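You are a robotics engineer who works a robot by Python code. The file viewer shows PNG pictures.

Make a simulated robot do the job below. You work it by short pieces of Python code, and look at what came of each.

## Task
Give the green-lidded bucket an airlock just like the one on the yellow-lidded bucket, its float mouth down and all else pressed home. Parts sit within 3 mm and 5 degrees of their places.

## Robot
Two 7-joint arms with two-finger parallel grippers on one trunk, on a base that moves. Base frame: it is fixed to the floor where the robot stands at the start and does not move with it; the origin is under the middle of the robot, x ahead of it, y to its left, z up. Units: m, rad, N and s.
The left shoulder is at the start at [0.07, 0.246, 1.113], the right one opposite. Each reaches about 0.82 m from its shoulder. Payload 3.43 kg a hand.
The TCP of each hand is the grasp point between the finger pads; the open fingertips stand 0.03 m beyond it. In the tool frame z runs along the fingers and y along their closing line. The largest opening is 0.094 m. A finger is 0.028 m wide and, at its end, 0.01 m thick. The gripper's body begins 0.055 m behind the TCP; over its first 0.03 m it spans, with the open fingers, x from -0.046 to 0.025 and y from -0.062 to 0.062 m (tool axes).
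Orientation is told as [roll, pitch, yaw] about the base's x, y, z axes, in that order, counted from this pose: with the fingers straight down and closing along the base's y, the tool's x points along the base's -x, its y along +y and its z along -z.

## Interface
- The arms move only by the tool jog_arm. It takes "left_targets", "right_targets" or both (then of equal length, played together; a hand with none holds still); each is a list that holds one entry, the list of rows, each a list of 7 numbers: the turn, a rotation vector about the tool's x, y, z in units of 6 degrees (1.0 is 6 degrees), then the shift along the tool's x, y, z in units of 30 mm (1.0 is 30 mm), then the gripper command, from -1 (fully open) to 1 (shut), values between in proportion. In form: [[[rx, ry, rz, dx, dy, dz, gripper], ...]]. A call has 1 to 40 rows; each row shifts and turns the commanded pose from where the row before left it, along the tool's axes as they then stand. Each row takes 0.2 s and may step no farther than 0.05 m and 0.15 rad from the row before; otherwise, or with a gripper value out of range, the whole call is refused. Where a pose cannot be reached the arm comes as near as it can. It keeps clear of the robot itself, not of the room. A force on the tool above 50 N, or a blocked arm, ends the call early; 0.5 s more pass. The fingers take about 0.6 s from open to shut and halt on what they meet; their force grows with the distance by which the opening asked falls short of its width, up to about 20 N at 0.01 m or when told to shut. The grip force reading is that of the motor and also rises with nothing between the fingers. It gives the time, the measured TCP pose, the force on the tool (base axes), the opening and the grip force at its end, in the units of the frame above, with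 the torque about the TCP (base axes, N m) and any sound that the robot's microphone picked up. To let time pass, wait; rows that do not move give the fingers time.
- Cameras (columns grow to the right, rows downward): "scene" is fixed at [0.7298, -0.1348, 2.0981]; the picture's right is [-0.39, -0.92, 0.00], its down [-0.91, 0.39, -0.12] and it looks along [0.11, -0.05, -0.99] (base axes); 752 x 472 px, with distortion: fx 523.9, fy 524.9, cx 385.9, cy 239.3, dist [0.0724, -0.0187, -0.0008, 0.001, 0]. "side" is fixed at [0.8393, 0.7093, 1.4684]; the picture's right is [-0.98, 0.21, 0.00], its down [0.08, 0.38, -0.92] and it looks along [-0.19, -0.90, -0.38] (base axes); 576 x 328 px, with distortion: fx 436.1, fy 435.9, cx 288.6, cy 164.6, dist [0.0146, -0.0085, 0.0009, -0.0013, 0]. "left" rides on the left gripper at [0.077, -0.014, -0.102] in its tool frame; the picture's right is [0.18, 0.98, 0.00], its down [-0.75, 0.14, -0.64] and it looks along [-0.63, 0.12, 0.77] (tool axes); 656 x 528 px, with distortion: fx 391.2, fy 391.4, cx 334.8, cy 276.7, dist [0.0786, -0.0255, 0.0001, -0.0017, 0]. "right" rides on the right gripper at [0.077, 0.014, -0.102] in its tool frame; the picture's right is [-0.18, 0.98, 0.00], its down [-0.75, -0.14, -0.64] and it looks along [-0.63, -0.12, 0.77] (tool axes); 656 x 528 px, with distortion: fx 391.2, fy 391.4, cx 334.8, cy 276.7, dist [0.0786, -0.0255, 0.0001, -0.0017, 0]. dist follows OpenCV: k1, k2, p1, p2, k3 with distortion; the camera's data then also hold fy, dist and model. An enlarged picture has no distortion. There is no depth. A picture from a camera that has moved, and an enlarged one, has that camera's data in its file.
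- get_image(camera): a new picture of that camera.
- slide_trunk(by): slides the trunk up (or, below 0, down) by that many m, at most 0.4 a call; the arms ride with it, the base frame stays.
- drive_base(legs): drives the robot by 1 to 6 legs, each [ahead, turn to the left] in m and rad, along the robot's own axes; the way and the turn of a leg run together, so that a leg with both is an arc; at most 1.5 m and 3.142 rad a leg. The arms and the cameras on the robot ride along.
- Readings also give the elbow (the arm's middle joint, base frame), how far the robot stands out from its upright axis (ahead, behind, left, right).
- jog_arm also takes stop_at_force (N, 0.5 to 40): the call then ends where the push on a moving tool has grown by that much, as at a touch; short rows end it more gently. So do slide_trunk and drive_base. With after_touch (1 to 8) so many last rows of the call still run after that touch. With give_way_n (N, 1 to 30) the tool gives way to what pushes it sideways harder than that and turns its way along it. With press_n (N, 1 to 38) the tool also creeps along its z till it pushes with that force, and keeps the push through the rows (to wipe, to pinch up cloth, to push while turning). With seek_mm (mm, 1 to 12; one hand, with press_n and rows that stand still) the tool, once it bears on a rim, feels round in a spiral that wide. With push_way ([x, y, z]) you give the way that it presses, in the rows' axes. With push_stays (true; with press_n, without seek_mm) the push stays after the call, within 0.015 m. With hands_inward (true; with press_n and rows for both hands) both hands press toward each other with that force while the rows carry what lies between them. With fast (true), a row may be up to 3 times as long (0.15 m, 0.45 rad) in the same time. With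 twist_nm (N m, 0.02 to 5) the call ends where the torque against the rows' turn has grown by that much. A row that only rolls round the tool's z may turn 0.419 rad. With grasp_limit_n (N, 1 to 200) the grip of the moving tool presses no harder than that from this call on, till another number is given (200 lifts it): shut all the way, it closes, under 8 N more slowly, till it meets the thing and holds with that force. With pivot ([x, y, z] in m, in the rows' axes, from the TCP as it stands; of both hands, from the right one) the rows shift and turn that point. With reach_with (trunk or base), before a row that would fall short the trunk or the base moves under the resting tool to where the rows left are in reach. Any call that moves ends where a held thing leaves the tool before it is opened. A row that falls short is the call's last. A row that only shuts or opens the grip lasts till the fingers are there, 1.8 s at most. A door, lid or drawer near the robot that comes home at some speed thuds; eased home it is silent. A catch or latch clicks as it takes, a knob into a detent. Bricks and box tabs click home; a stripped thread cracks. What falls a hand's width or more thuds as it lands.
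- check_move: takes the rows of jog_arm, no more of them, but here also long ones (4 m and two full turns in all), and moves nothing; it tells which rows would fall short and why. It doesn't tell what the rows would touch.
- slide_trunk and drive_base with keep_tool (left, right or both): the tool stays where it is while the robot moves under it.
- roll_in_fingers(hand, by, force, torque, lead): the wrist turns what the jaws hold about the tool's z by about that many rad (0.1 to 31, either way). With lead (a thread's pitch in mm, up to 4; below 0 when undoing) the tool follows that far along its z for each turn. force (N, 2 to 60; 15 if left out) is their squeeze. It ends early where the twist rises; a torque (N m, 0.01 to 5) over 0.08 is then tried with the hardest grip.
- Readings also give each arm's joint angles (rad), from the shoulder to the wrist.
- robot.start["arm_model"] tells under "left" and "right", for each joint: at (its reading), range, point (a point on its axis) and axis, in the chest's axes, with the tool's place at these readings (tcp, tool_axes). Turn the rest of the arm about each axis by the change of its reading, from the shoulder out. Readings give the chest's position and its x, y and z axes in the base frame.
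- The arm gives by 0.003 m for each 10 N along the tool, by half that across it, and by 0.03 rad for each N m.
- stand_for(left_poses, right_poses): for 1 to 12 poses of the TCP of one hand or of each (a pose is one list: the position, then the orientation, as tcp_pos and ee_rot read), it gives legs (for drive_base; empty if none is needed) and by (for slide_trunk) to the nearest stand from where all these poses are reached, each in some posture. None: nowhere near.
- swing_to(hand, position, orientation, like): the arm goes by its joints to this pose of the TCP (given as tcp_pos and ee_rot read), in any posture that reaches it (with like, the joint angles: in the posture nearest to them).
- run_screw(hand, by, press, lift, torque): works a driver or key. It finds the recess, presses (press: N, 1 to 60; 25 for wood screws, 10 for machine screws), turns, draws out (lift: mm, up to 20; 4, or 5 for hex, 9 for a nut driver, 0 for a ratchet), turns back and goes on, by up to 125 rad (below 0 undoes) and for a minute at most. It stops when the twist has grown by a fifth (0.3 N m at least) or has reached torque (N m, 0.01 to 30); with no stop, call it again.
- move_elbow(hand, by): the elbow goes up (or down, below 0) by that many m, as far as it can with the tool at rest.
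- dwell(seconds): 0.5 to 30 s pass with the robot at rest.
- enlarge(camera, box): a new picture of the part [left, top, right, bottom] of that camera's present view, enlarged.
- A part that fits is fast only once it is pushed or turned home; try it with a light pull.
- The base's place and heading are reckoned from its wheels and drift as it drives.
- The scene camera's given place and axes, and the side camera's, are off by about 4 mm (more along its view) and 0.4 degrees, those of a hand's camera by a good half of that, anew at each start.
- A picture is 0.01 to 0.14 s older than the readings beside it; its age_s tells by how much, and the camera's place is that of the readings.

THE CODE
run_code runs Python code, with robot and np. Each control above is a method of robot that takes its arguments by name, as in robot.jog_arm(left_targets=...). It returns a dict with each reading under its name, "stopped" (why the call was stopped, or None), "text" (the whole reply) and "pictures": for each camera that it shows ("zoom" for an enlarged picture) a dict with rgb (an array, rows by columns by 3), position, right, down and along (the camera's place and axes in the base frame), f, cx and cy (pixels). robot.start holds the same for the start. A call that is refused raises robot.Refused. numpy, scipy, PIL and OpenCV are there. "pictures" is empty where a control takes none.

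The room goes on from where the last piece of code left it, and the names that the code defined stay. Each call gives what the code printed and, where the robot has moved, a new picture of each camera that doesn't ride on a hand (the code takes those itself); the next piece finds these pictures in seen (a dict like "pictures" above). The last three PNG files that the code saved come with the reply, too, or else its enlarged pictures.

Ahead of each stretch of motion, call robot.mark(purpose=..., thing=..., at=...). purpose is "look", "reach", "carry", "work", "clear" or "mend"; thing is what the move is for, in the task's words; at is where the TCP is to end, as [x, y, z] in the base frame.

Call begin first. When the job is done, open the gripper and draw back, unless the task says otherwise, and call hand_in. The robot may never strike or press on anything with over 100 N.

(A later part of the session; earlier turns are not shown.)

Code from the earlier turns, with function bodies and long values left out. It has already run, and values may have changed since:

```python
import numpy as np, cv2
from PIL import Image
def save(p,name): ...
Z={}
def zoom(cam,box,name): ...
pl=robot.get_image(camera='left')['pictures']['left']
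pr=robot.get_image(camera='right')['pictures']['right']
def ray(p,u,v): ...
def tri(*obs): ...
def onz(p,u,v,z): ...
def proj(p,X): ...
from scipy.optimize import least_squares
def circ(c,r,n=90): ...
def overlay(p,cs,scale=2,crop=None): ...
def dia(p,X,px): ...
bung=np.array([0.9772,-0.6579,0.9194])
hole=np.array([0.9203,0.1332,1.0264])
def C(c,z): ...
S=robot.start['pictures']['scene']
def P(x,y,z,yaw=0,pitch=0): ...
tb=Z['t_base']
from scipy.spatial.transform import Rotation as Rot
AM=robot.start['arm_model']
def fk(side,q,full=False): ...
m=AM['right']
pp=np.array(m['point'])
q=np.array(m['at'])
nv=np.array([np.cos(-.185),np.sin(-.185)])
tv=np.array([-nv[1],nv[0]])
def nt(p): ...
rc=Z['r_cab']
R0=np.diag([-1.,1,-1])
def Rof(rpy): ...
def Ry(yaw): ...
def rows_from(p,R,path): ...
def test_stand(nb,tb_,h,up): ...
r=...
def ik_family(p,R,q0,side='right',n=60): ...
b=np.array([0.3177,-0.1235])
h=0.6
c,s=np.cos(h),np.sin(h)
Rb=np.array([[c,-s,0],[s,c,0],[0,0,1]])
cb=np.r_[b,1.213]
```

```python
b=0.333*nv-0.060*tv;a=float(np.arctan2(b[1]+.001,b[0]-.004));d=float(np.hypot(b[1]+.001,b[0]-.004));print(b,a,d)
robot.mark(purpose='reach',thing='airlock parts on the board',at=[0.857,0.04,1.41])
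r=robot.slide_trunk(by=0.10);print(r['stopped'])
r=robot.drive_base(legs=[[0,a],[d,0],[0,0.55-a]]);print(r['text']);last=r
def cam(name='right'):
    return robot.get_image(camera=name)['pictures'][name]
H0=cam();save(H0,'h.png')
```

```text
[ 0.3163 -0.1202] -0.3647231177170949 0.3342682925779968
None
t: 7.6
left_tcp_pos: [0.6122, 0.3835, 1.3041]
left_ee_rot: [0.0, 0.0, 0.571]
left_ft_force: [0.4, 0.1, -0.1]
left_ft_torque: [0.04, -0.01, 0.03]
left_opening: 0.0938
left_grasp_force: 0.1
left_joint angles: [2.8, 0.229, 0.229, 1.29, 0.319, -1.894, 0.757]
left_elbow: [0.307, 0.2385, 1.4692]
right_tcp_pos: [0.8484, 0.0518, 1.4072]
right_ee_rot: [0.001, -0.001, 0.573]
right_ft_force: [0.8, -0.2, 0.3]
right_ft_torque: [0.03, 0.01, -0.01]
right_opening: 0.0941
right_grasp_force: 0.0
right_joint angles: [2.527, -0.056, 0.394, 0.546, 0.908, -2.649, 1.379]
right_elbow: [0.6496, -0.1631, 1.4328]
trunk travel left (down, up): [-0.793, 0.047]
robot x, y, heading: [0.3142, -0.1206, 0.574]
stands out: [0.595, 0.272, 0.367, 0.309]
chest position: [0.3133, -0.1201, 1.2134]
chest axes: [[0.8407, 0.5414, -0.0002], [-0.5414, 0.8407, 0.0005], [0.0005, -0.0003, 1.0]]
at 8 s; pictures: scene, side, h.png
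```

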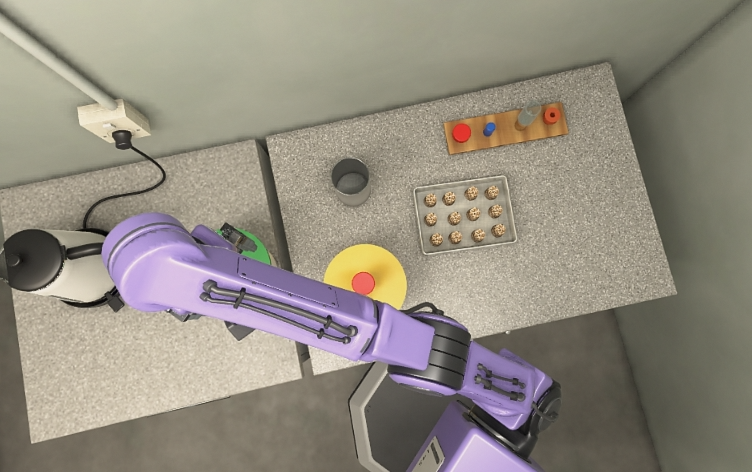

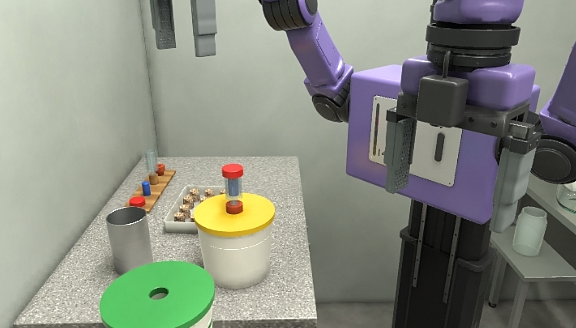

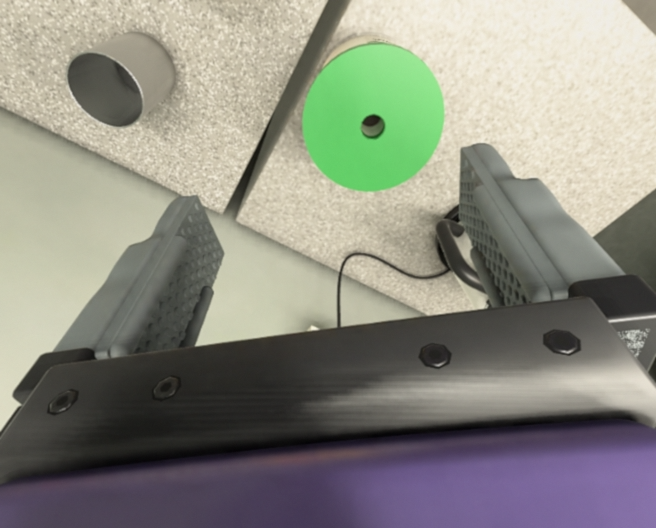

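```python
zg=zoom('right',[283,35,463,200],'r_green')
def subpix_contour(score,thr,pick='largest',holes=False):
    up=4;S4=cv2.resize(score.astype(np.float32),None,fx=up,fy=up,interpolation=cv2.INTER_CUBIC)
    cs,hi=cv2.findContours((S4>thr).astype(np.uint8),cv2.RETR_CCOMP,cv2.CHAIN_APPROX_NONE)
    cs=sorted(cs,key=lambda c:-cv2.contourArea(c))
    return [(c[:,0,:]+.5)/up-.5 for c in cs[:6]]
def fitcircle(p,uv,x0,fix={},loss='cauchy',fs=0.0004):
    # x0=[x,y,z,r]
    rs=np.array([ray(p,u,v)[1] for u,v in uv]);o=np.array(p['position'])
    free=[i for i in range(4) if i not in fix]
    def full(x):
        X=np.array(x0,float);X[free]=x
        for k,v in fix.items():X[k]=v
        return X
    def f(x):
        X=full(x);Pp=o+rs*((X[2]-o[2])/rs[:,2])[:,None];return np.hypot(Pp[:,0]-X[0],Pp[:,1]-X[1])-X[3]
    s=least_squares(f,np.array(x0,float)[free],loss=loss,f_scale=fs);return full(s.x),float(np.median(abs(s.fun)))
def green(p): 
    a=np.asarray(p['rgb']).astype(float);return a[...,1]-(a[...,0]+a[...,2])/2
cs=subpix_contour(green(zg),45)
print(fitcircle(zg,cs[0][::10],[.92,.133,1.026,.085],{2:1.0264}),fitcircle(zg,cs[0][::10],[.92,.133,1.026,.085],{3:.085}))
cs=subpix_contour(green(Z['t_green']),45)
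print(fitcircle(Z['t_green'],cs[0][::10],[.92,.133,1.026,.085],{2:1.0264}))
print('cup',onz(H0,104,89,1.0048),onz(S,350,175,1.0048))
print('gap back',onz(H0,226,213,.877),onz(S,266,137,.877),onz(H0,237,219,.877),onz(S,255,140,.877))
zoom('right',[140,180,260,280],'r_f1');zoom('right',[440,125,560,225],'r_f2')
```

```text
(array([0.9148, 0.1262, 1.0264, 0.0847]), 0.00012179864158751857) (array([0.9153, 0.1266, 1.0247, 0.085 ]), 0.00012220306322418412)
(array([0.9201, 0.1331, 1.0264, 0.0853]), 0.00014017065644253424)
cup [ 1.0044 -0.1767  1.0048] [ 1.01   -0.1709  1.0048]
gap back [ 1.2003 -0.0221  0.877 ] [ 1.2062 -0.026   0.877 ] [ 1.2052 -0.0008  0.877 ] [1.2095 0.0008 0.877 ]
at 8 s; pictures: r_green.png, r_f1.png, r_f2.png
```

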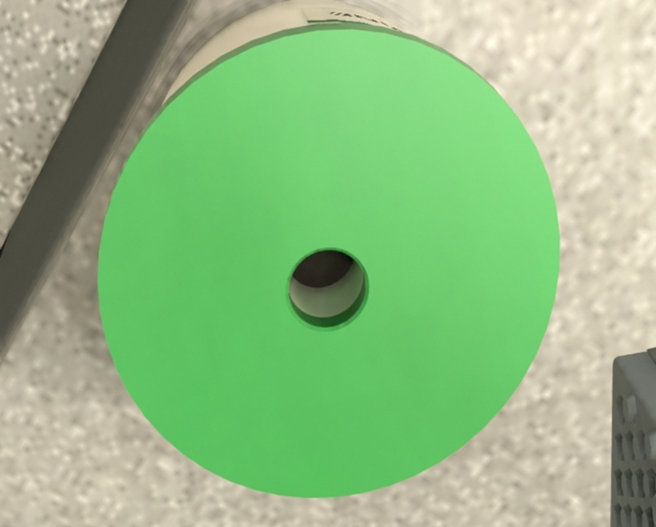

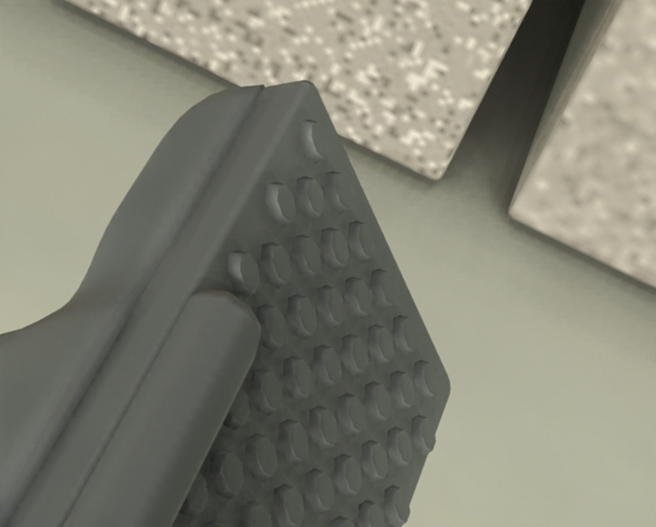

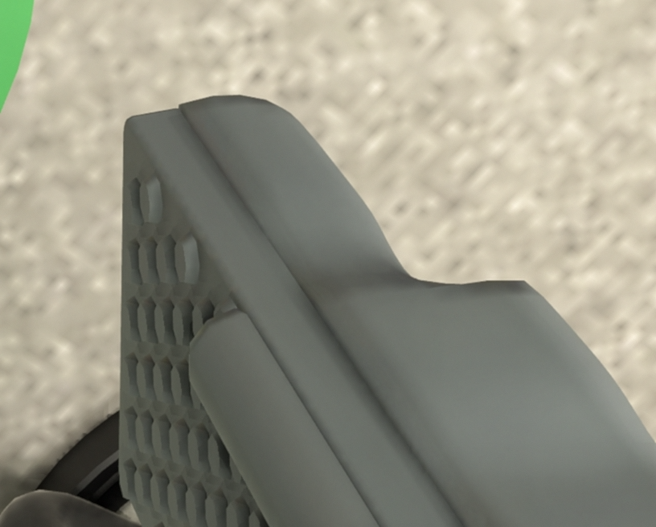

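```python
def pose(r=None):
    r=r or last;return np.array(r['right_tcp_pos'],float),Rof(r['right_ee_rot'])
def intool(p,r=None):
    T,R=pose(r);q=dict(p);q['position']=R.T@(np.array(p['position'])-T)
    for k in('right','down','along'):q[k]=R.T@np.array(p[k])
    return q
f1=intool(Z['r_f1']);f2=intool(Z['r_f2']);print(f1['position'],f1['right'],f1['down'],f1['along'])
def ony(p,u,v,y):
    o,d=ray(p,u,v);return o+d*(y-o[1])/d[1]
for p,uv,y in [(f1,(311,80),-.047),(f1,(452,385),-.047),(f2,(124,117),.047),(f2,(119,490),.047),(f1,(262,330),-.046),(f2,(190,350),.046)]:
    print(onz(p,*uv,0.03),ony(p,*uv,y))
from scipy.interpolate import CubicSpline, PchipInterpolator
def plan(way,g0,g1=None,vmax=0.04,wmax=0.11,start=None,nmin=3,gspan=(0,1)):
    # way: list of (x,y,z,yaw); smooth eased path from the present pose
    T,R=start or pose();e=Rot.from_matrix(R@R0.T).as_euler('xyz')
    W=np.array([[*T,e[2]]]+[list(w) for w in way],float)
    seg=np.maximum(np.linalg.norm(np.diff(W[:,:3],axis=0),axis=1),abs(np.diff(W[:,3]))*vmax/wmax)+1e-6
    s=np.r_[0,np.cumsum(seg)];sp=PchipInterpolator(s,W)
    ss=np.linspace(0,s[-1],800);Q=sp(ss)
    ds=np.maximum(np.linalg.norm(np.diff(Q[:,:3],axis=0),axis=1),abs(np.diff(Q[:,3]))*vmax/wmax);L=np.r_[0,np.cumsum(ds)]
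    n=nmin
    while True:
        k=np.arange(n)+.5;w=np.minimum(1,np.minimum(k,n-k)/3.0);st=w/w.sum()*L[-1]
        if st.max()<=vmax:break
        n+=1
    u=np.interp(np.cumsum(st),L,ss);Q=sp(u);g1=g0 if g1 is None else g1
    fr=np.cumsum(st)/L[-1]
    path=[(q[:3],Ry(q[3]),g0+(g1-g0)*np.clip((f-gspan[0])/(gspan[1]-gspan[0]),0,1)) for q,f in zip(Q,fr)]
    return rows_from(T,R,path),Q
def G(w): return float(np.clip(1-2*w/0.094,-1,1))
off=np.array([-0.005,-0.006,-0.001])
B=bung+off
rows,Q=plan([(0.96,-0.12,1.28,0.0),(0.99,-0.40,1.15,-0.75),(B[0],B[1],1.045,-1.3)],-1,G(0.06))
print(len(rows));print(np.round(Q[::3],3));print(robot.check_move(right_targets=[rows])['text'])
```

```text
[ 0.0772  0.0129 -0.1004] [-0.1834  0.983   0.0018] [-0.754  -0.1395 -0.6419] [-0.6307 -0.119   0.7668]
[ 0.0176 -0.0497  0.03  ] [ 0.0202 -0.047   0.0244]
[-0.0093 -0.0495  0.03  ] [-0.0058 -0.047   0.0247]
[0.0181 0.0447 0.03  ] [0.0137 0.047  0.0396]
[-0.0101  0.0448  0.03  ] [-0.0162  0.047   0.0391]
[-0.0017 -0.0619  0.03  ] [ 0.0151 -0.046   0.0023]
[0.0004 0.0494 0.03  ] [0.0076 0.046  0.0178]
24
[[ 0.852  0.048  1.404  0.558]
 [ 0.905 -0.011  1.354  0.348]
 [ 0.955 -0.1    1.292  0.06 ]
 [ 0.975 -0.204  1.236 -0.244]
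 [ 0.987 -0.313  1.187 -0.536]
 [ 0.99  -0.423  1.14  -0.804]
 [ 0.986 -0.534  1.095 -1.047]
 [ 0.976 -0.639  1.054 -1.254]]
every row is in reach
at 8 s; pictures: scene, side
```

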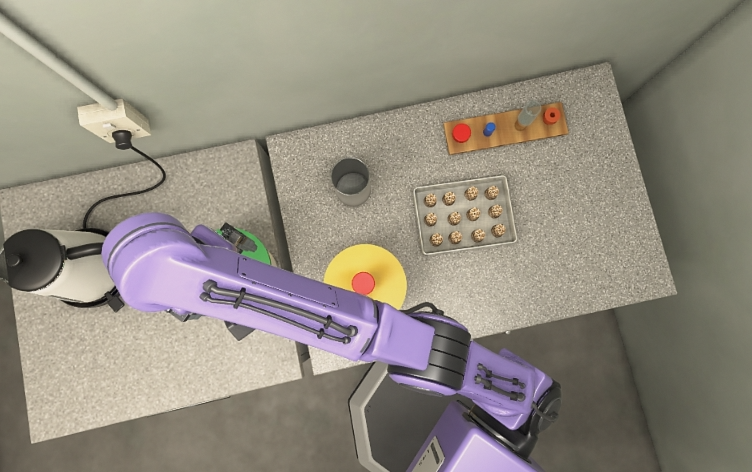

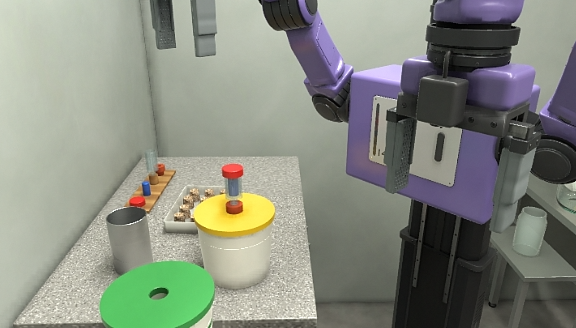

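```python
for i in range(3):
    r=robot.get_image(camera='right');print(list(r.keys()),r['pictures']['right']['position'],r['pictures']['right']['along'])
print(r['text'])
print(H0['position'],zg['position'],Z['r_f1']['position'],last['right_tcp_pos'],last['right_ee_rot'])
print(intool(pr,robot.start)['position'],intool(pr,robot.start)['along'])
q=dict(pl);T=np.array(robot.start['left_tcp_pos']);R=Rof(robot.start['left_ee_rot']);print(R.T@(pl['position']-T))
```

```text
['stopped', 'text', 'taken', 'pictures'] [0.7765 0.0206 1.5075] [ 0.5947  0.243  -0.7663]
['stopped', 'text', 'taken', 'pictures'] [0.7765 0.0206 1.5075] [ 0.5947  0.243  -0.7663]
['stopped', 'text', 'taken', 'pictures'] [0.7765 0.0206 1.5075] [ 0.5947  0.243  -0.7663]
taken
[0.7765 0.0206 1.5075] [0.7765 0.0206 1.5075] [0.7765 0.0206 1.5075] [0.8484, 0.0518, 1.4072] [0.001, -0.001, 0.573]
[ 0.0752  0.0141 -0.1022] [-0.6333 -0.1187  0.7647]
[ 0.0769 -0.0146 -0.1011]
at 8 s; pictures: none, as the robot has not moved
```

```python
CP=np.array([0.077,0.014,-0.102]);ca=np.radians(10.62);ct=np.radians(40)
CR=np.array([-np.sin(ca),np.cos(ca),0]);CA=np.array([-np.cos(ca)*np.sin(ct),-np.sin(ca)*np.sin(ct),np.cos(ct)]);CD=np.cross(CA,CR);CM=np.stack([CR,CD,CA],1)
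CERR=np.array([0.003,-0.0016,0.0])
def campose(p):
    M=np.stack([p['right'],p['down'],p['along']],1);R=Rot.from_matrix(M@CM.T).as_matrix();return np.array(p['position'])-R@CP,R
def corr(p):
    T,R=campose(p);q=dict(p);q['position']=np.array(p['position'])-R@CERR;return q
def now(): 
    return campose(cam())
print(now(),onz(corr(zg),328.5,288.5,1.0255))
def brief(r):
    for k in ['stopped','t','right_tcp_pos','right_ee_rot','right_ft_force','right_ft_torque','right_opening','right_grasp_force','right_joint angles','right_elbow','chest position']: print(k,r.get(k))
    ex=[k for k in r if k not in robot.start and k!='pictures']
    for k in ex: print(k,r[k])
    T,R=now();print('by camera',T,Rot.from_matrix(R@R0.T).as_euler('xyz'))
rows,Q=plan([(0.96,-0.12,1.28,0.0),(0.99,-0.40,1.16,-0.75),(B[0],B[1],1.045,-1.3)],-1,G(0.06),start=now())
robot.mark(purpose='reach',thing='bung',at=[float(B[0]),float(B[1]),0.935])
last=robot.jog_arm(right_targets=[rows]);brief(last);print(Q[-1])
H1=cam();save(H1,'h.png')
```

```text
(array([0.8487, 0.0506, 1.4055]), array([[-0.8398, -0.5429, -0.0001],
       [-0.5429,  0.8398, -0.0007],
       [ 0.0005, -0.0005, -1.    ]])) [0.9162 0.1298 1.0255]
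stopped None
t 13.7
right_tcp_pos [0.9707, -0.6636, 1.0471]
right_ee_rot [-0.001, 0.001, -1.299]
right_ft_force [0.2, 0.1, -0.5]
right_ft_torque [0.0, -0.04, -0.03]
right_opening 0.0602
right_grasp_force 0.1
right_joint angles [2.621, 1.023, -0.915, 0.801, 0.365, -1.475, 1.07]
right_elbow [0.7132, -0.4645, 1.3171]
chest position [0.3128, -0.1199, 1.2134]
right joints allow a turn about the tool's z of [2.094, -4.189]
by camera [ 0.9716 -0.665   1.0491] [ 0.0004  0.0035 -1.3001]
[ 0.9722 -0.6639  1.045  -1.3   ]
at 14 s; pictures: scene, side, h.png
```

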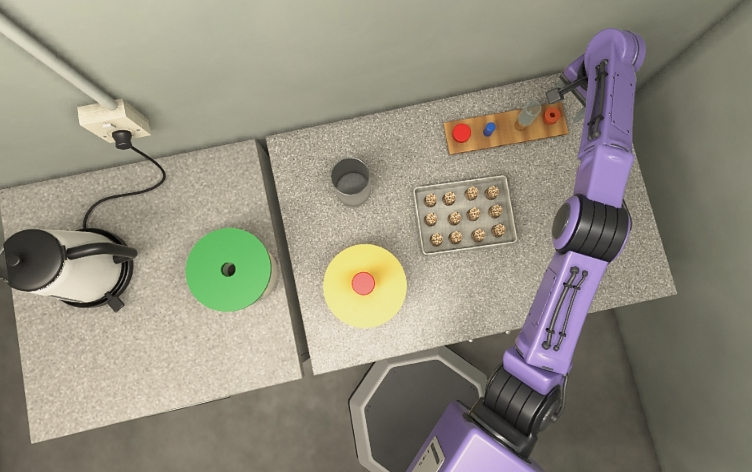

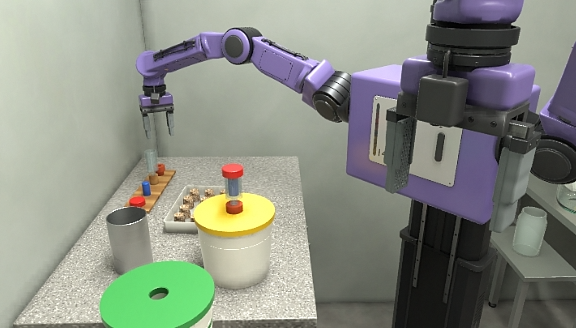

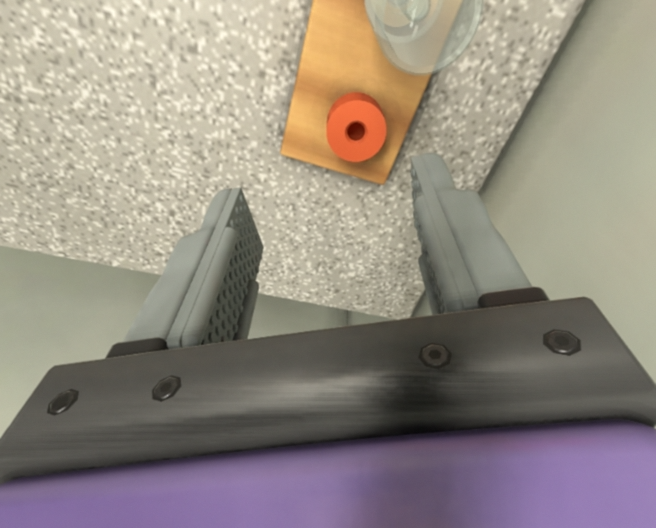

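```python
def toolcam(p,err=None):
    # camera in a tool frame whose z is up (x,y,z) = (-xt, yt, -zt): same as a hand at yaw 0 at the origin
    err=CERR if err is None else err
    q=dict(p);q['position']=R0@(CP-err);q['right']=R0@CR;q['down']=R0@CD;q['along']=R0@CA;return q
zb=zoom('right',[302,82,412,170],'r_bung')
zs=zoom('side',[115,95,205,185],'s_hov')
zf=zoom('right',[190,130,470,290],'r_ff')
def fkpose(r):
    T,A=fk('right',r['right_joint angles']);Cx=np.array(r['chest axes']).T;return Cx@T+np.array(r['chest position']),Cx@A
T,R=fkpose(last);print('fk',T,Rot.from_matrix(R@R0.T).as_euler('xyz'))
```

```text
fk [ 0.9695 -0.664   1.0472] [-0.0023  0.0022 -1.2993]
at 14 s; pictures: r_bung.png, s_hov.png, r_ff.png
```

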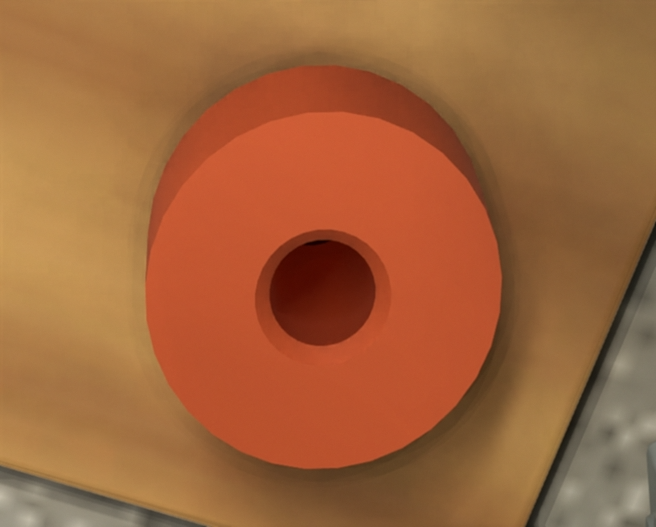

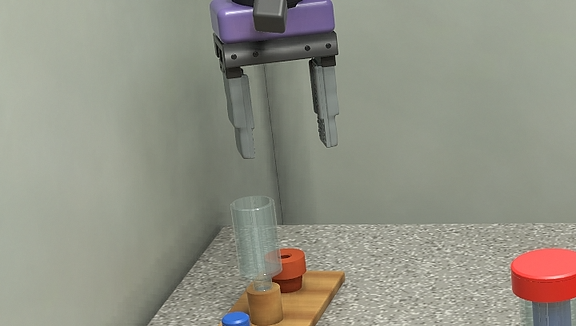

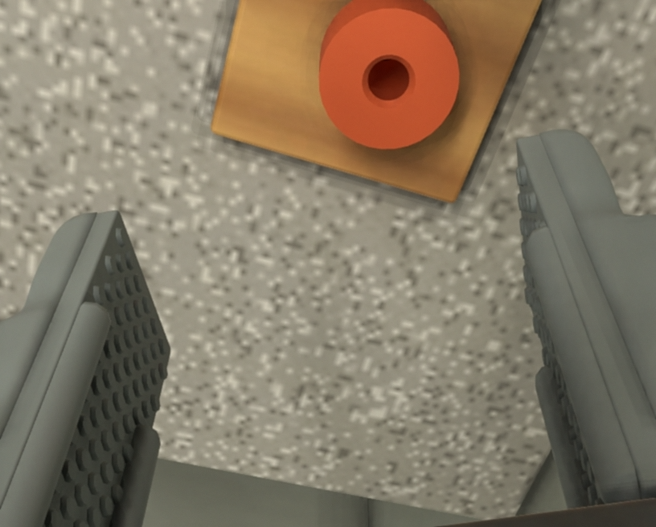

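```python
from scipy.ndimage import map_coordinates, gaussian_filter
def edgefit(p,x0,fix={},win=8,arc=None,iters=3,sig=1.0,ret=False):
    im=np.stack([gaussian_filter(np.asarray(p['rgb'])[...,k].astype(float),sig) for k in range(3)],-1);X=np.array(x0,float)
    t=np.linspace(0,2*np.pi,120,endpoint=False) if arc is None else np.concatenate([np.radians(np.arange(a,b,3.)) for a,b in arc])
    for it in range(iters):
        f=lambda tt:proj(p,X[:3]+X[3]*np.stack([np.cos(tt),np.sin(tt),0*tt],1))
        uv=f(t);tg=f(t+1e-3)-uv;nrm=np.stack([tg[:,1],-tg[:,0]],1);nrm/=np.linalg.norm(nrm,axis=1)[:,None]
        w=win if it==0 else max(3,win/2);ss=np.arange(-w,w+.01,.25);pts=[]
        for a,n in zip(uv,nrm):
            q=a+ss[:,None]*n
            if q.min()<0 or q[:,0].max()>im.shape[1]-1 or q[:,1].max()>im.shape[0]-1: continue
            pr_=np.stack([map_coordinates(im[...,k],[q[:,1],q[:,0]],order=1) for k in range(3)],1)
            g=gaussian_filter(np.linalg.norm(np.gradient(pr_,axis=0),axis=1),2);pts.append(q[np.argmax(g)])
        X,res=fitcircle(p,np.array(pts),X,fix,fs=0.0002)
    return (X,res,np.array(pts)) if ret else (X,res)
tp=Z['t_parts'];c0=onz(tp,482.5,214,.9194);print('scene bung',edgefit(tp,[*c0,.0175],{2:.9194},win=4))
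tz=toolcam(zb)
c0=onz(tz,323.5,295,-0.1285);X,res=edgefit(tz,[*c0,.0175],{2:-0.1285});print(X,res)
X,res=edgefit(tz,X,{3:0.0175});print(X,res)
tf=toolcam(zf,np.zeros(3))
print([onz(tf,*uv,-0.03) for uv in [(119,210),(171,352),(516,139)]])
# fingertips against the bung in the side view
Tb=bung.copy();R=Ry(-1.3)
for dz in (0.126,0.128,0.130):
    Tc=Tb+np.array([0,0,dz])-Rot.from_euler('z',-1.3).apply([X[0],X[1],0])
    print(dz,proj(zs,[Tc+R@np.array([.014,.030,.03]),Tc+R@np.array([.014,-.030,.03])]))
Image.fromarray(cv2.resize(np.asarray(zs['rgb'])[110:180,220:350],None,fx=8,fy=8,interpolation=cv2.INTER_CUBIC)).save('o.png')
```

```text
scene bung (array([ 0.9781, -0.6578,  0.9194,  0.0176]), 3.513586810250345e-05)
[ 0.0105  0.0125 -0.1285  0.0174] 2.401092956050288e-05
[ 0.0108  0.0124 -0.1293  0.0175] 2.4759055142108827e-05
[array([-0.0165, -0.0323, -0.03  ]), array([ 0.0113, -0.0324, -0.03  ]), array([-0.0167,  0.0295, -0.03  ])]
0.126 [[256.9175 166.3698]
 [327.1217 155.713 ]]
0.128 [[256.6354 164.1628]
 [326.884  153.5412]]
0.13 [[256.3529 161.9533]
 [326.646  151.3669]]
at 14 s; pictures: o.png
```

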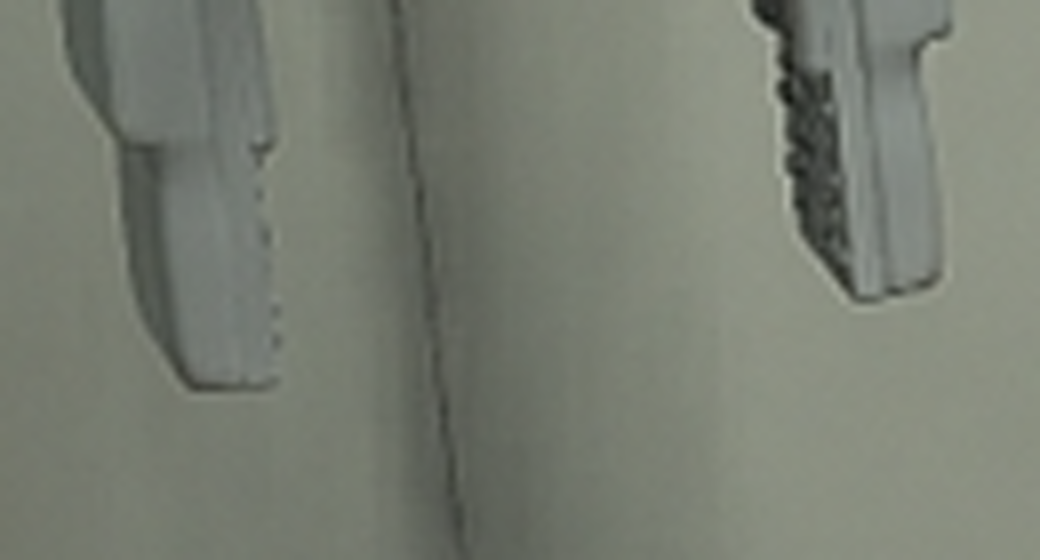

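```python
Xb,res,bpts=edgefit(tz,X,{3:0.0175},ret=True)
fobs=[(Z['r_f1'],(311,80),(.014,-.04705)),(Z['r_f1'],(452,385),(-.014,-.04705)),(Z['r_f2'],(124,117),(.014,.04705)),(Z['r_f2'],(119,490),(-.014,.04705)),(zf,(119,210),(.014,-.0301)),(zf,(171,352),(-.014,-.0301)),(zf,(516,139),(.014,.0301))]
def resid(v):
    e=v[:3];stud=v[3];bx=v[4:7];out=[]
    for p,uv,(x,y) in fobs:
        q=onz(toolcam(p,e),*uv,-0.03);out+=[(q[0]+x)/.0003,(q[1]-y-np.sign(y)*stud)/.0003]
    t=toolcam(zb,e);Pp=np.array([onz(t,*uv,bx[2]) for uv in bpts[::10]]);out+=list((np.hypot(*(Pp[:,:2]-bx[:2]).T)-v[7])/.00005)
    out+=[(v[7]-.0176)/.0001,(stud-.0002)/.0003,*(e/.003)]
    Tc=bung-Rot.from_euler('z',-1.3).apply(bx);R=Ry(-1.3)
    uv=proj(zs,[Tc+R@np.array([.014,.030,.03]),Tc+R@np.array([.014,-.030,.03])])-(proj(zs,bung)-np.array([286.3,256.2]))*0
    out+=list(((uv-np.array([[254.6,157.8],[327,147.0]]))/np.array([2,1.])).ravel())
    return np.array(out)
s=least_squares(resid,[.003,-.0016,0,0,.011,.012,-.131,.0176],x_scale=.001);print(s.x,np.round(s.fun,1))
CERR=s.x[:3].copy();bx=s.x[4:7]
```

```text
[ 0.0032 -0.0013 -0.001   0.0004  0.0123  0.0121 -0.1338  0.0178] [ 0.9  0.2 -2.2  0.6 -0.2 -0.2  1.1  0.1  0.7 -0.3 -0.7 -0.8  0.1  0.5
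  0.1  1.1 -0.6 -0.5  0.9 -0.4 -0.3  1.2 -0.2 -0.7  0.7 -0.4  1.6  0.8
  1.1 -0.4 -0.3  0.6  0.5 -0.4  0.8]
at 14 s; pictures: none, as the robot has not moved
```

```python
def rel(way,g0,g1=None,vmax=0.03,nmin=3,gspan=(0,1)):
    # way in the hand's level frame (x ahead of the camera, y to its left, z up), from the commanded pose
    return plan([(*w,0) if len(w)==3 else w for w in way],g0,g1,vmax=vmax,start=(np.zeros(3),R0),nmin=nmin,gspan=gspan)[0]
rows=rel([(0.011,0.011,-0.05),(0.0121,0.0121,-0.1165)],G(0.06),vmax=0.025)
print(len(rows))
last=robot.jog_arm(right_targets=[rows]);brief(last)
zb2=zoom('right',[230,130,450,310],'r_bung2');zs=zoom('side',[125,125,195,195],'s_hov')
```

```text
8
stopped None
t 15.7
right_tcp_pos [0.9854, -0.6702, 0.9285]
right_ee_rot [-0.001, 0.001, -1.299]
right_ft_force [0.1, 0.1, 0.1]
right_ft_torque [0.01, -0.01, -0.02]
right_opening 0.0602
right_grasp_force 0.1
right_joint angles [1.885, 1.227, -0.293, 0.475, 0.405, -1.422, 1.035]
right_elbow [0.7322, -0.4726, 1.2138]
chest position [0.313, -0.1199, 1.2134]
right joints allow a turn about the tool's z of [1.92, -4.189]
by camera [ 0.9873 -0.6731  0.9305] [-0.0006  0.0043 -1.3008]
at 16 s; pictures: scene, side, r_bung2.png, s_hov.png
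```

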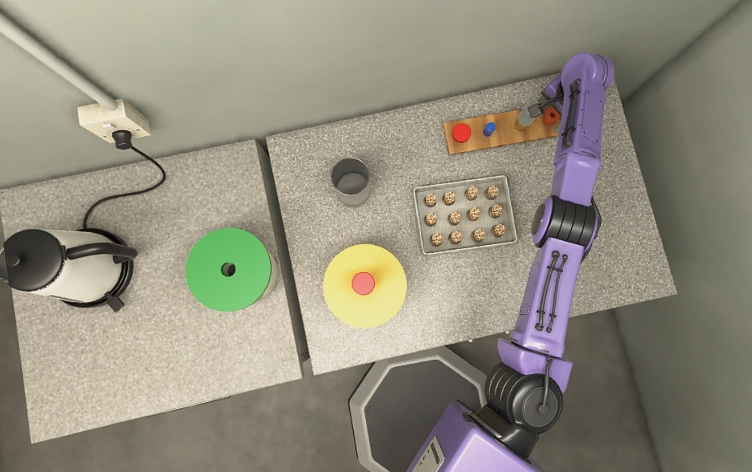

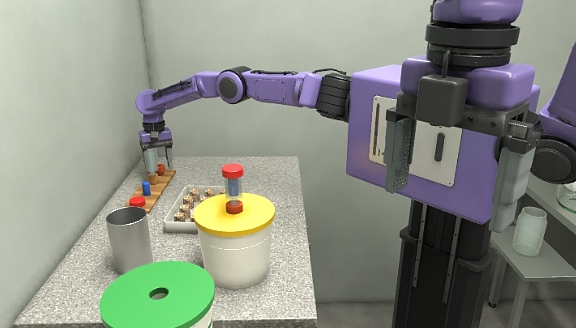

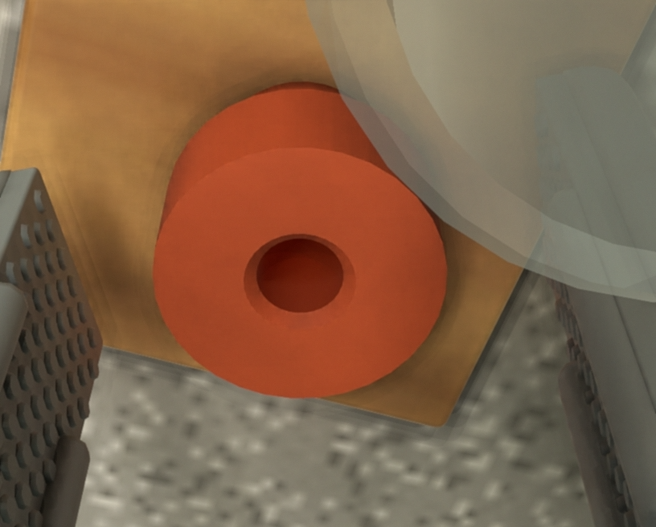

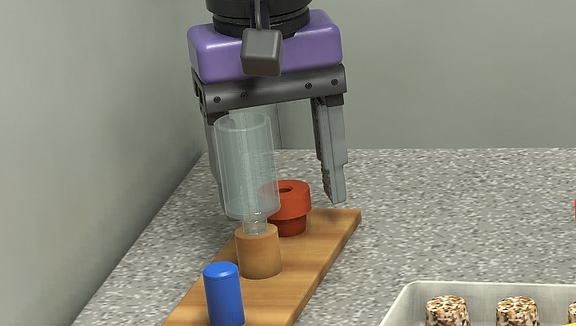

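```python
t2=toolcam(zb2);c0=onz(t2,300,279,-0.016)
for rr in (0.0175,0.0176,0.0178):
    print(edgefit(t2,[*c0,rr],{3:rr},win=10))
Xg,_=edgefit(t2,[*c0,.0177],{3:.0177},win=10)
Image.fromarray(np.hstack([cv2.resize(np.asarray(zs['rgb'])[160:250,250:365],None,fx=6,fy=6,interpolation=cv2.INTER_CUBIC)[:528],overlay(t2,[(Xg[:3],Xg[3]),(Xg[:3]-[0,0,.016],Xg[3]),(Xg[:3]-[0,0,.03],.013)],1)[:528]])).save('o.png') if zb2['rgb'].shape[0]==528 else print(zb2['rgb'].shape)
R=Ry(-1.3)
for dz in (0.013,0.015,0.017):
    Tc=bung+np.array([0,0,dz]);print(dz,proj(zs,[Tc+R@np.array([.014,-.030,.03])]))
```

```text
(array([-0.0002, -0.0001, -0.0157,  0.0175]), 3.391965459122355e-05)
(array([ 0.0002, -0.0002, -0.0164,  0.0176]), 3.409858735933975e-05)
(array([ 0.0011, -0.0003, -0.0177,  0.0178]), 3.506663878716752e-05)
(527, 656, 3)
0.013 [[333.6401 211.1383]]
0.015 [[333.3417 208.5167]]
0.017 [[333.0429 205.8922]]
at 16 s; pictures: none, as the robot has not moved
```

```python
robot.mark(purpose='reach',thing='bung',at=[0.986,-0.671,0.929])
last=robot.jog_arm(right_targets=[[[0,0,0,0,0,0,1]]]);brief(last)
zb3=zoom('right',[230,130,450,310],'r_bung3')
t3=toolcam(zb3);print(edgefit(t3,Xg,{3:.0177},win=10))
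T,R=now()
rows,Q=plan([(T[0],T[1],1.0,-1.3),(T[0]+.002,T[1]+.012,1.07,-1.28),(1.0,-0.42,1.135,-0.85),(0.99,-0.12,1.145,-0.3),(0.916,0.130,1.1175,0.14)],1,start=(T,R))
print(len(rows));print(np.round(Q[::2],3));print(robot.check_move(right_targets=[rows])['text'])
```

```text
stopped None
t 16.5
right_tcp_pos [0.9856, -0.6702, 0.9281]
right_ee_rot [-0.002, 0.003, -1.299]
right_ft_force [0.4, 0.7, 0.0]
right_ft_torque [-0.01, 0.03, 0.01]
right_opening 0.0333
right_grasp_force 20.4
right_joint angles [1.864, 1.229, -0.281, 0.464, 0.412, -1.429, 1.038]
right_elbow [0.7311, -0.4728, 1.2113]
chest position [0.313, -0.1198, 1.2134]
left_mean force [0.1, -0.06, -0.05]
right_mean force [-0.26, -0.09, 0.23]
right joints allow a turn about the tool's z of [1.92, -4.189]
by camera [ 0.9875 -0.6732  0.9301] [-0.0022  0.0046 -1.3013]
(array([ 0.0005,  0.0002, -0.0165,  0.0177]), 4.4635037938386274e-05)
28
[[ 0.987 -0.673  0.936 -1.301]
 [ 0.987 -0.673  0.988 -1.3  ]
 [ 0.989 -0.664  1.064 -1.284]
 [ 0.994 -0.602  1.105 -1.176]
 [ 0.997 -0.527  1.122 -1.043]
 [ 1.    -0.451  1.133 -0.906]
 [ 1.    -0.375  1.138 -0.767]
 [ 0.998 -0.298  1.141 -0.626]
 [ 0.995 -0.221  1.144 -0.484]
 [ 0.991 -0.144  1.145 -0.344]
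 [ 0.983 -0.068  1.144 -0.207]
 [ 0.964  0.006  1.137 -0.076]
 [ 0.938  0.077  1.127  0.049]
 [ 0.918  0.124  1.119  0.13 ]]
every row is in reach
at 17 s; pictures: scene, side, r_bung3.png
```

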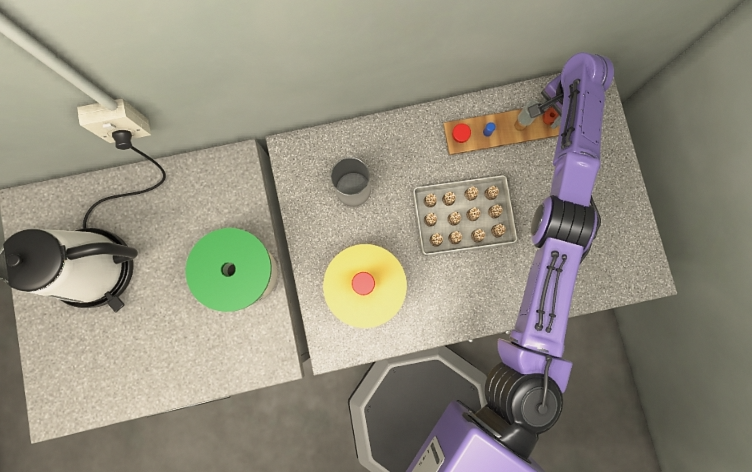

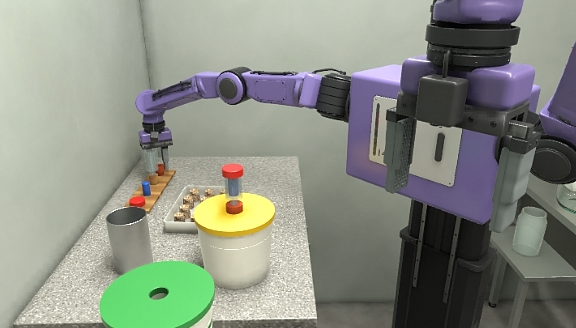

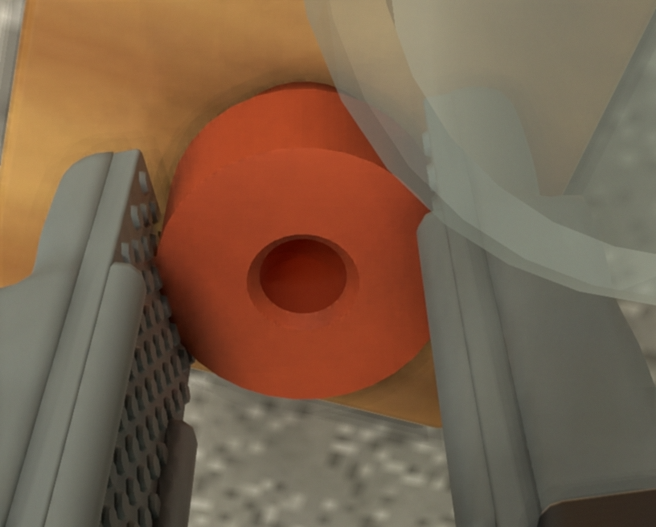

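```python
CMD=[np.array([0.9871,-0.6723,0.9285]),Ry(-1.3)]
def jog(rows,**kw):
    global last
    last=robot.jog_arm(right_targets=[rows],**kw)
    for r_ in rows:
        CMD[0]=CMD[0]+CMD[1]@np.array(r_[3:6])*0.03;CMD[1]=CMD[1]@Rot.from_rotvec(np.array(r_[:3])*np.radians(6)).as_matrix()
    brief(last);print('cmd',CMD[0],Rot.from_matrix(CMD[1]@R0.T).as_euler('xyz'));return last
T=CMD[0]
rows,Q=plan([(T[0],T[1],1.0,-1.3),(T[0]+.002,T[1]+.010,1.075,-1.28),(1.0,-0.42,1.14,-0.85),(0.99,-0.12,1.15,-0.3),(0.916,0.130,1.1175,0.14)],1,start=tuple(CMD))
robot.mark(purpose='carry',thing='bung',at=[0.916,0.130,1.058])
jog(rows)
H2=cam();save(H2,'h.png')
zh=zoom('right',[250,80,450,290],'r_h');zs=zoom('side',[105,215,215,325],'s_hov')
```

```text
stopped None
t 22.5
right_tcp_pos [0.9151, 0.1315, 1.1188]
right_ee_rot [0.0, -0.004, 0.135]
right_ft_force [-0.1, -0.5, -0.9]
right_ft_torque [0.01, -0.02, 0.01]
right_opening 0.0333
right_grasp_force 20.3
right_joint angles [2.192, -0.18, 0.143, 0.838, 0.461, -1.6, 1.145]
right_elbow [0.682, -0.1082, 1.3541]
chest position [0.3129, -0.1197, 1.2138]
right joints allow a turn about the tool's z of [1.92, -4.712]
by camera [0.915  0.1304 1.1188] [ 0.0007 -0.0008  0.1355]
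cmd [0.916  0.13   1.1175] [0.   0.   0.14]
at 23 s; pictures: scene, side, h.png, r_h.png, s_hov.png
```

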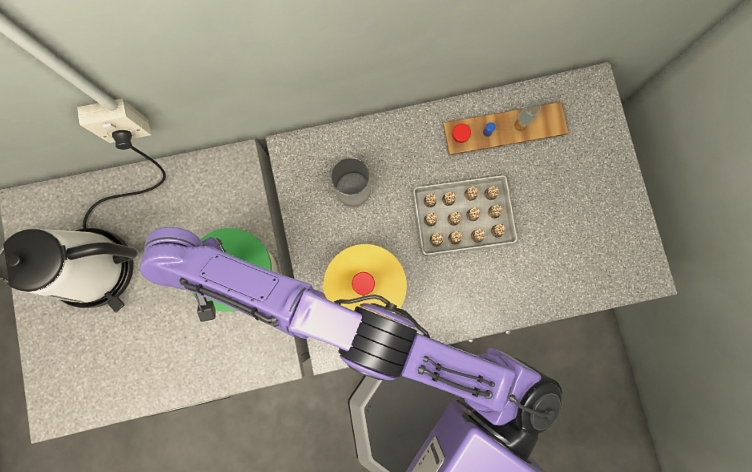

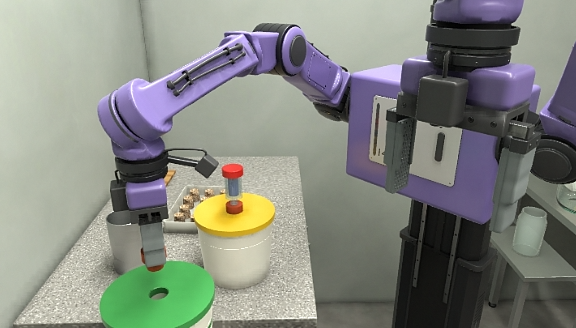

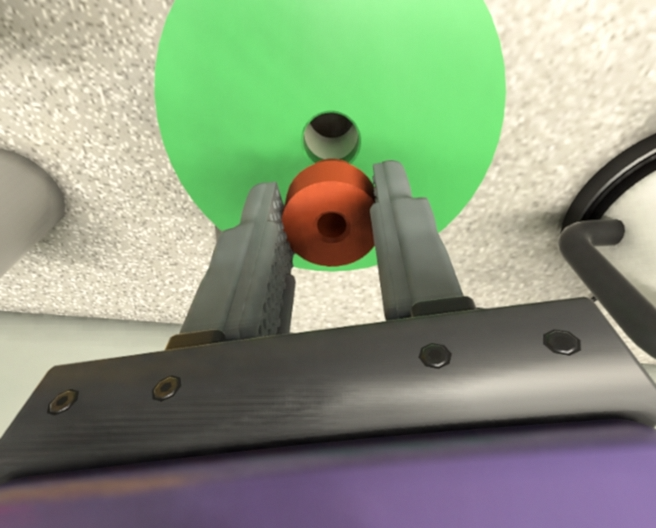

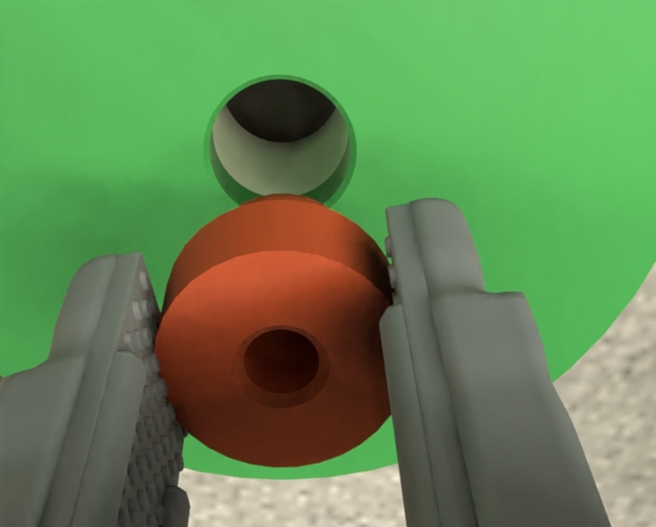

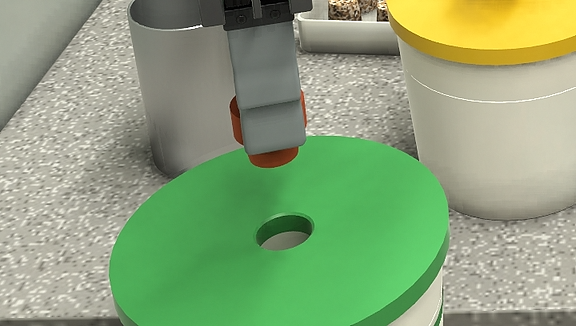

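```python
th=toolcam(zh);tH=toolcam(H2)
Xb,res=edgefit(th,Xg,{3:.0177},win=10);print('bung',Xb,res)
print('lid',edgefit(tH,[0,0,-.094,.0851],{3:.0851},win=5,arc=[(-130,-35),(40,130),(-10,10)]))
for z in (-.093,-.096): print('lid z',edgefit(tH,[0,0,z,.0851],{2:z},win=5,arc=[(-130,-35),(40,130),(-10,10)]))
zs2=zoom('side',[128,240,188,310],'s_hov2')
Xh,res=edgefit(zs2,[*hole,.0155],{2:hole[2]},win=4);print('side hole',Xh,res)
Xl,res=edgefit(zs,[*hole,.0851],{2:hole[2]},win=4,arc=[(180,360)]);print('side lid',Xl,res)
zt=hole[2]+0.094-0.0165
Image.fromarray(overlay(zs2,[(Xh[:3],Xh[3]),(C(Xh,zt),.0177),(C(Xh,zt-.016),.0177),(C(Xh,zt-.030),.013)],3,[170,0,420,326])).save('o.png')
```

```text
bung [ 0.0006  0.0002 -0.0168  0.0177] 4.9321570838712844e-05
lid (array([ 0.0018, -0.001 , -0.0984,  0.0851]), 0.00011508835370518944)
lid z (array([-0.0003, -0.0006, -0.093 ,  0.0828]), 9.953002695045621e-05)
lid z (array([ 0.0008, -0.0008, -0.096 ,  0.0841]), 0.00010719172442716363)
side hole [0.9207 0.1342 1.0264 0.0141] 6.136148353125693e-05
side lid [0.9211 0.1327 1.0264 0.0846] 0.0001206585675829902
at 23 s; pictures: s_hov2.png, o.png
```

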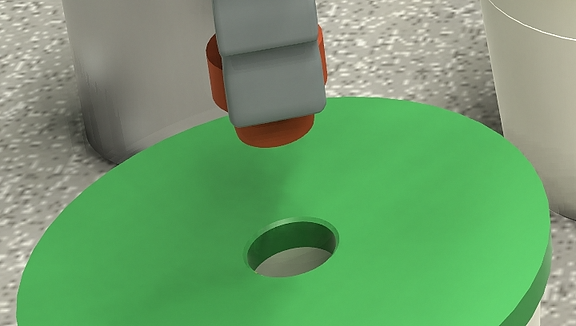

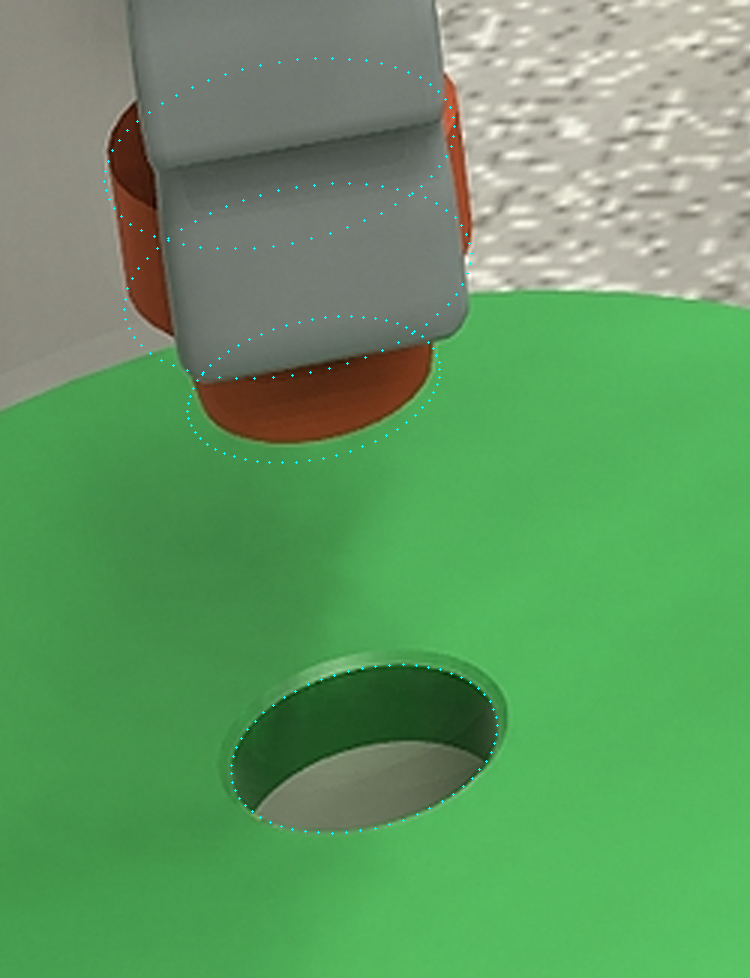

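```python
jog(rel([(0.0005,-0.001,-0.047)],1,vmax=0.02))
robot.mark(purpose='work',thing='bung',at=[0.9166,0.129,1.054])
jog([[0,0,0,0,0,0,1]]*12,press_n=22)
print(last['text'])
zh=zoom('right',[250,120,430,290],'r_h');zs2=zoom('side',[128,250,188,310],'s_hov2')
```

```text
stopped None
t 23.7
right_tcp_pos [0.9164, 0.1298, 1.0729]
right_ee_rot [0.0, -0.004, 0.135]
right_ft_force [0.7, 0.3, -0.2]
right_ft_torque [0.0, -0.02, 0.04]
right_opening 0.0333
right_grasp_force 20.6
right_joint angles [2.142, -0.188, 0.124, 0.887, 0.421, -1.473, 1.087]
right_elbow [0.6874, -0.103, 1.3431]
chest position [0.3129, -0.1196, 1.2138]
right joints allow a turn about the tool's z of [1.92, -4.538]
by camera [0.9169 0.1301 1.0725] [ 0.0013 -0.0026  0.1354]
cmd [0.9166 0.1291 1.0705] [0.   0.   0.14]
stopped None
t 26.6
right_tcp_pos [0.9147, 0.1295, 1.053]
right_ee_rot [0.005, -0.017, 0.132]
right_ft_force [1.0, -0.3, 20.7]
right_ft_torque [-0.02, -0.05, -0.09]
right_opening 0.0338
right_grasp_force 20.4
right_joint angles [2.114, -0.195, 0.112, 0.904, 0.398, -1.401, 1.063]
right_elbow [0.6898, -0.0998, 1.3356]
chest position [0.3104, -0.121, 1.2141]
left_mean force [0.0, 0.09, -0.04]
right_mean force [0.45, -0.15, 13.77]
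right joints allow a turn about the tool's z of [2.094, -4.538]
heard snap
by camera [0.9161 0.1298 1.0532] [ 0.0051 -0.0136  0.1322]
cmd [0.9166 0.1291 1.0705] [0.   0.   0.14]
t: 26.6
left_tcp_pos: [0.6089, 0.3841, 1.3068]
left_ee_rot: [0.001, -0.005, 0.573]
left_ft_force: [-0.5, -0.3, -0.1]
left_mean force: [0.0, 0.09, -0.04]
left_ft_torque: [0.0, -0.01, 0.01]
left_opening: 0.0938
left_grasp_force: 0.0
left_joint angles: [2.8, 0.229, 0.229, 1.292, 0.319, -1.892, 0.757]
left_elbow: [0.3118, 0.241, 1.47]
right_tcp_pos: [0.9147, 0.1295, 1.053]
right_ee_rot: [0.005, -0.017, 0.132]
right_ft_force: [1.0, -0.3, 20.7]
right_mean force: [0.45, -0.15, 13.77]
right_ft_torque: [-0.02, -0.05, -0.09]
right_opening: 0.0338
right_grasp_force: 20.4
right_joint angles: [2.114, -0.195, 0.112, 0.904, 0.398, -1.401, 1.063]
right_elbow: [0.6898, -0.0998, 1.3356]
right joints allow a turn about the tool's z of: [2.094, -4.538]
trunk travel left (down, up): [-0.793, 0.047]
robot x, y, heading: [0.3142, -0.1206, 0.573]
stands out: [0.697, 0.272, 0.368, 0.31]
chest position: [0.3104, -0.121, 1.2141]
chest axes: [[0.8412, 0.5408, 0.0028], [-0.5408, 0.8412, -0.0005], [-0.0026, -0.0011, 1.0]]
heard: snap
at 27 s; pictures: scene, side, r_h.png, s_hov2.png
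```

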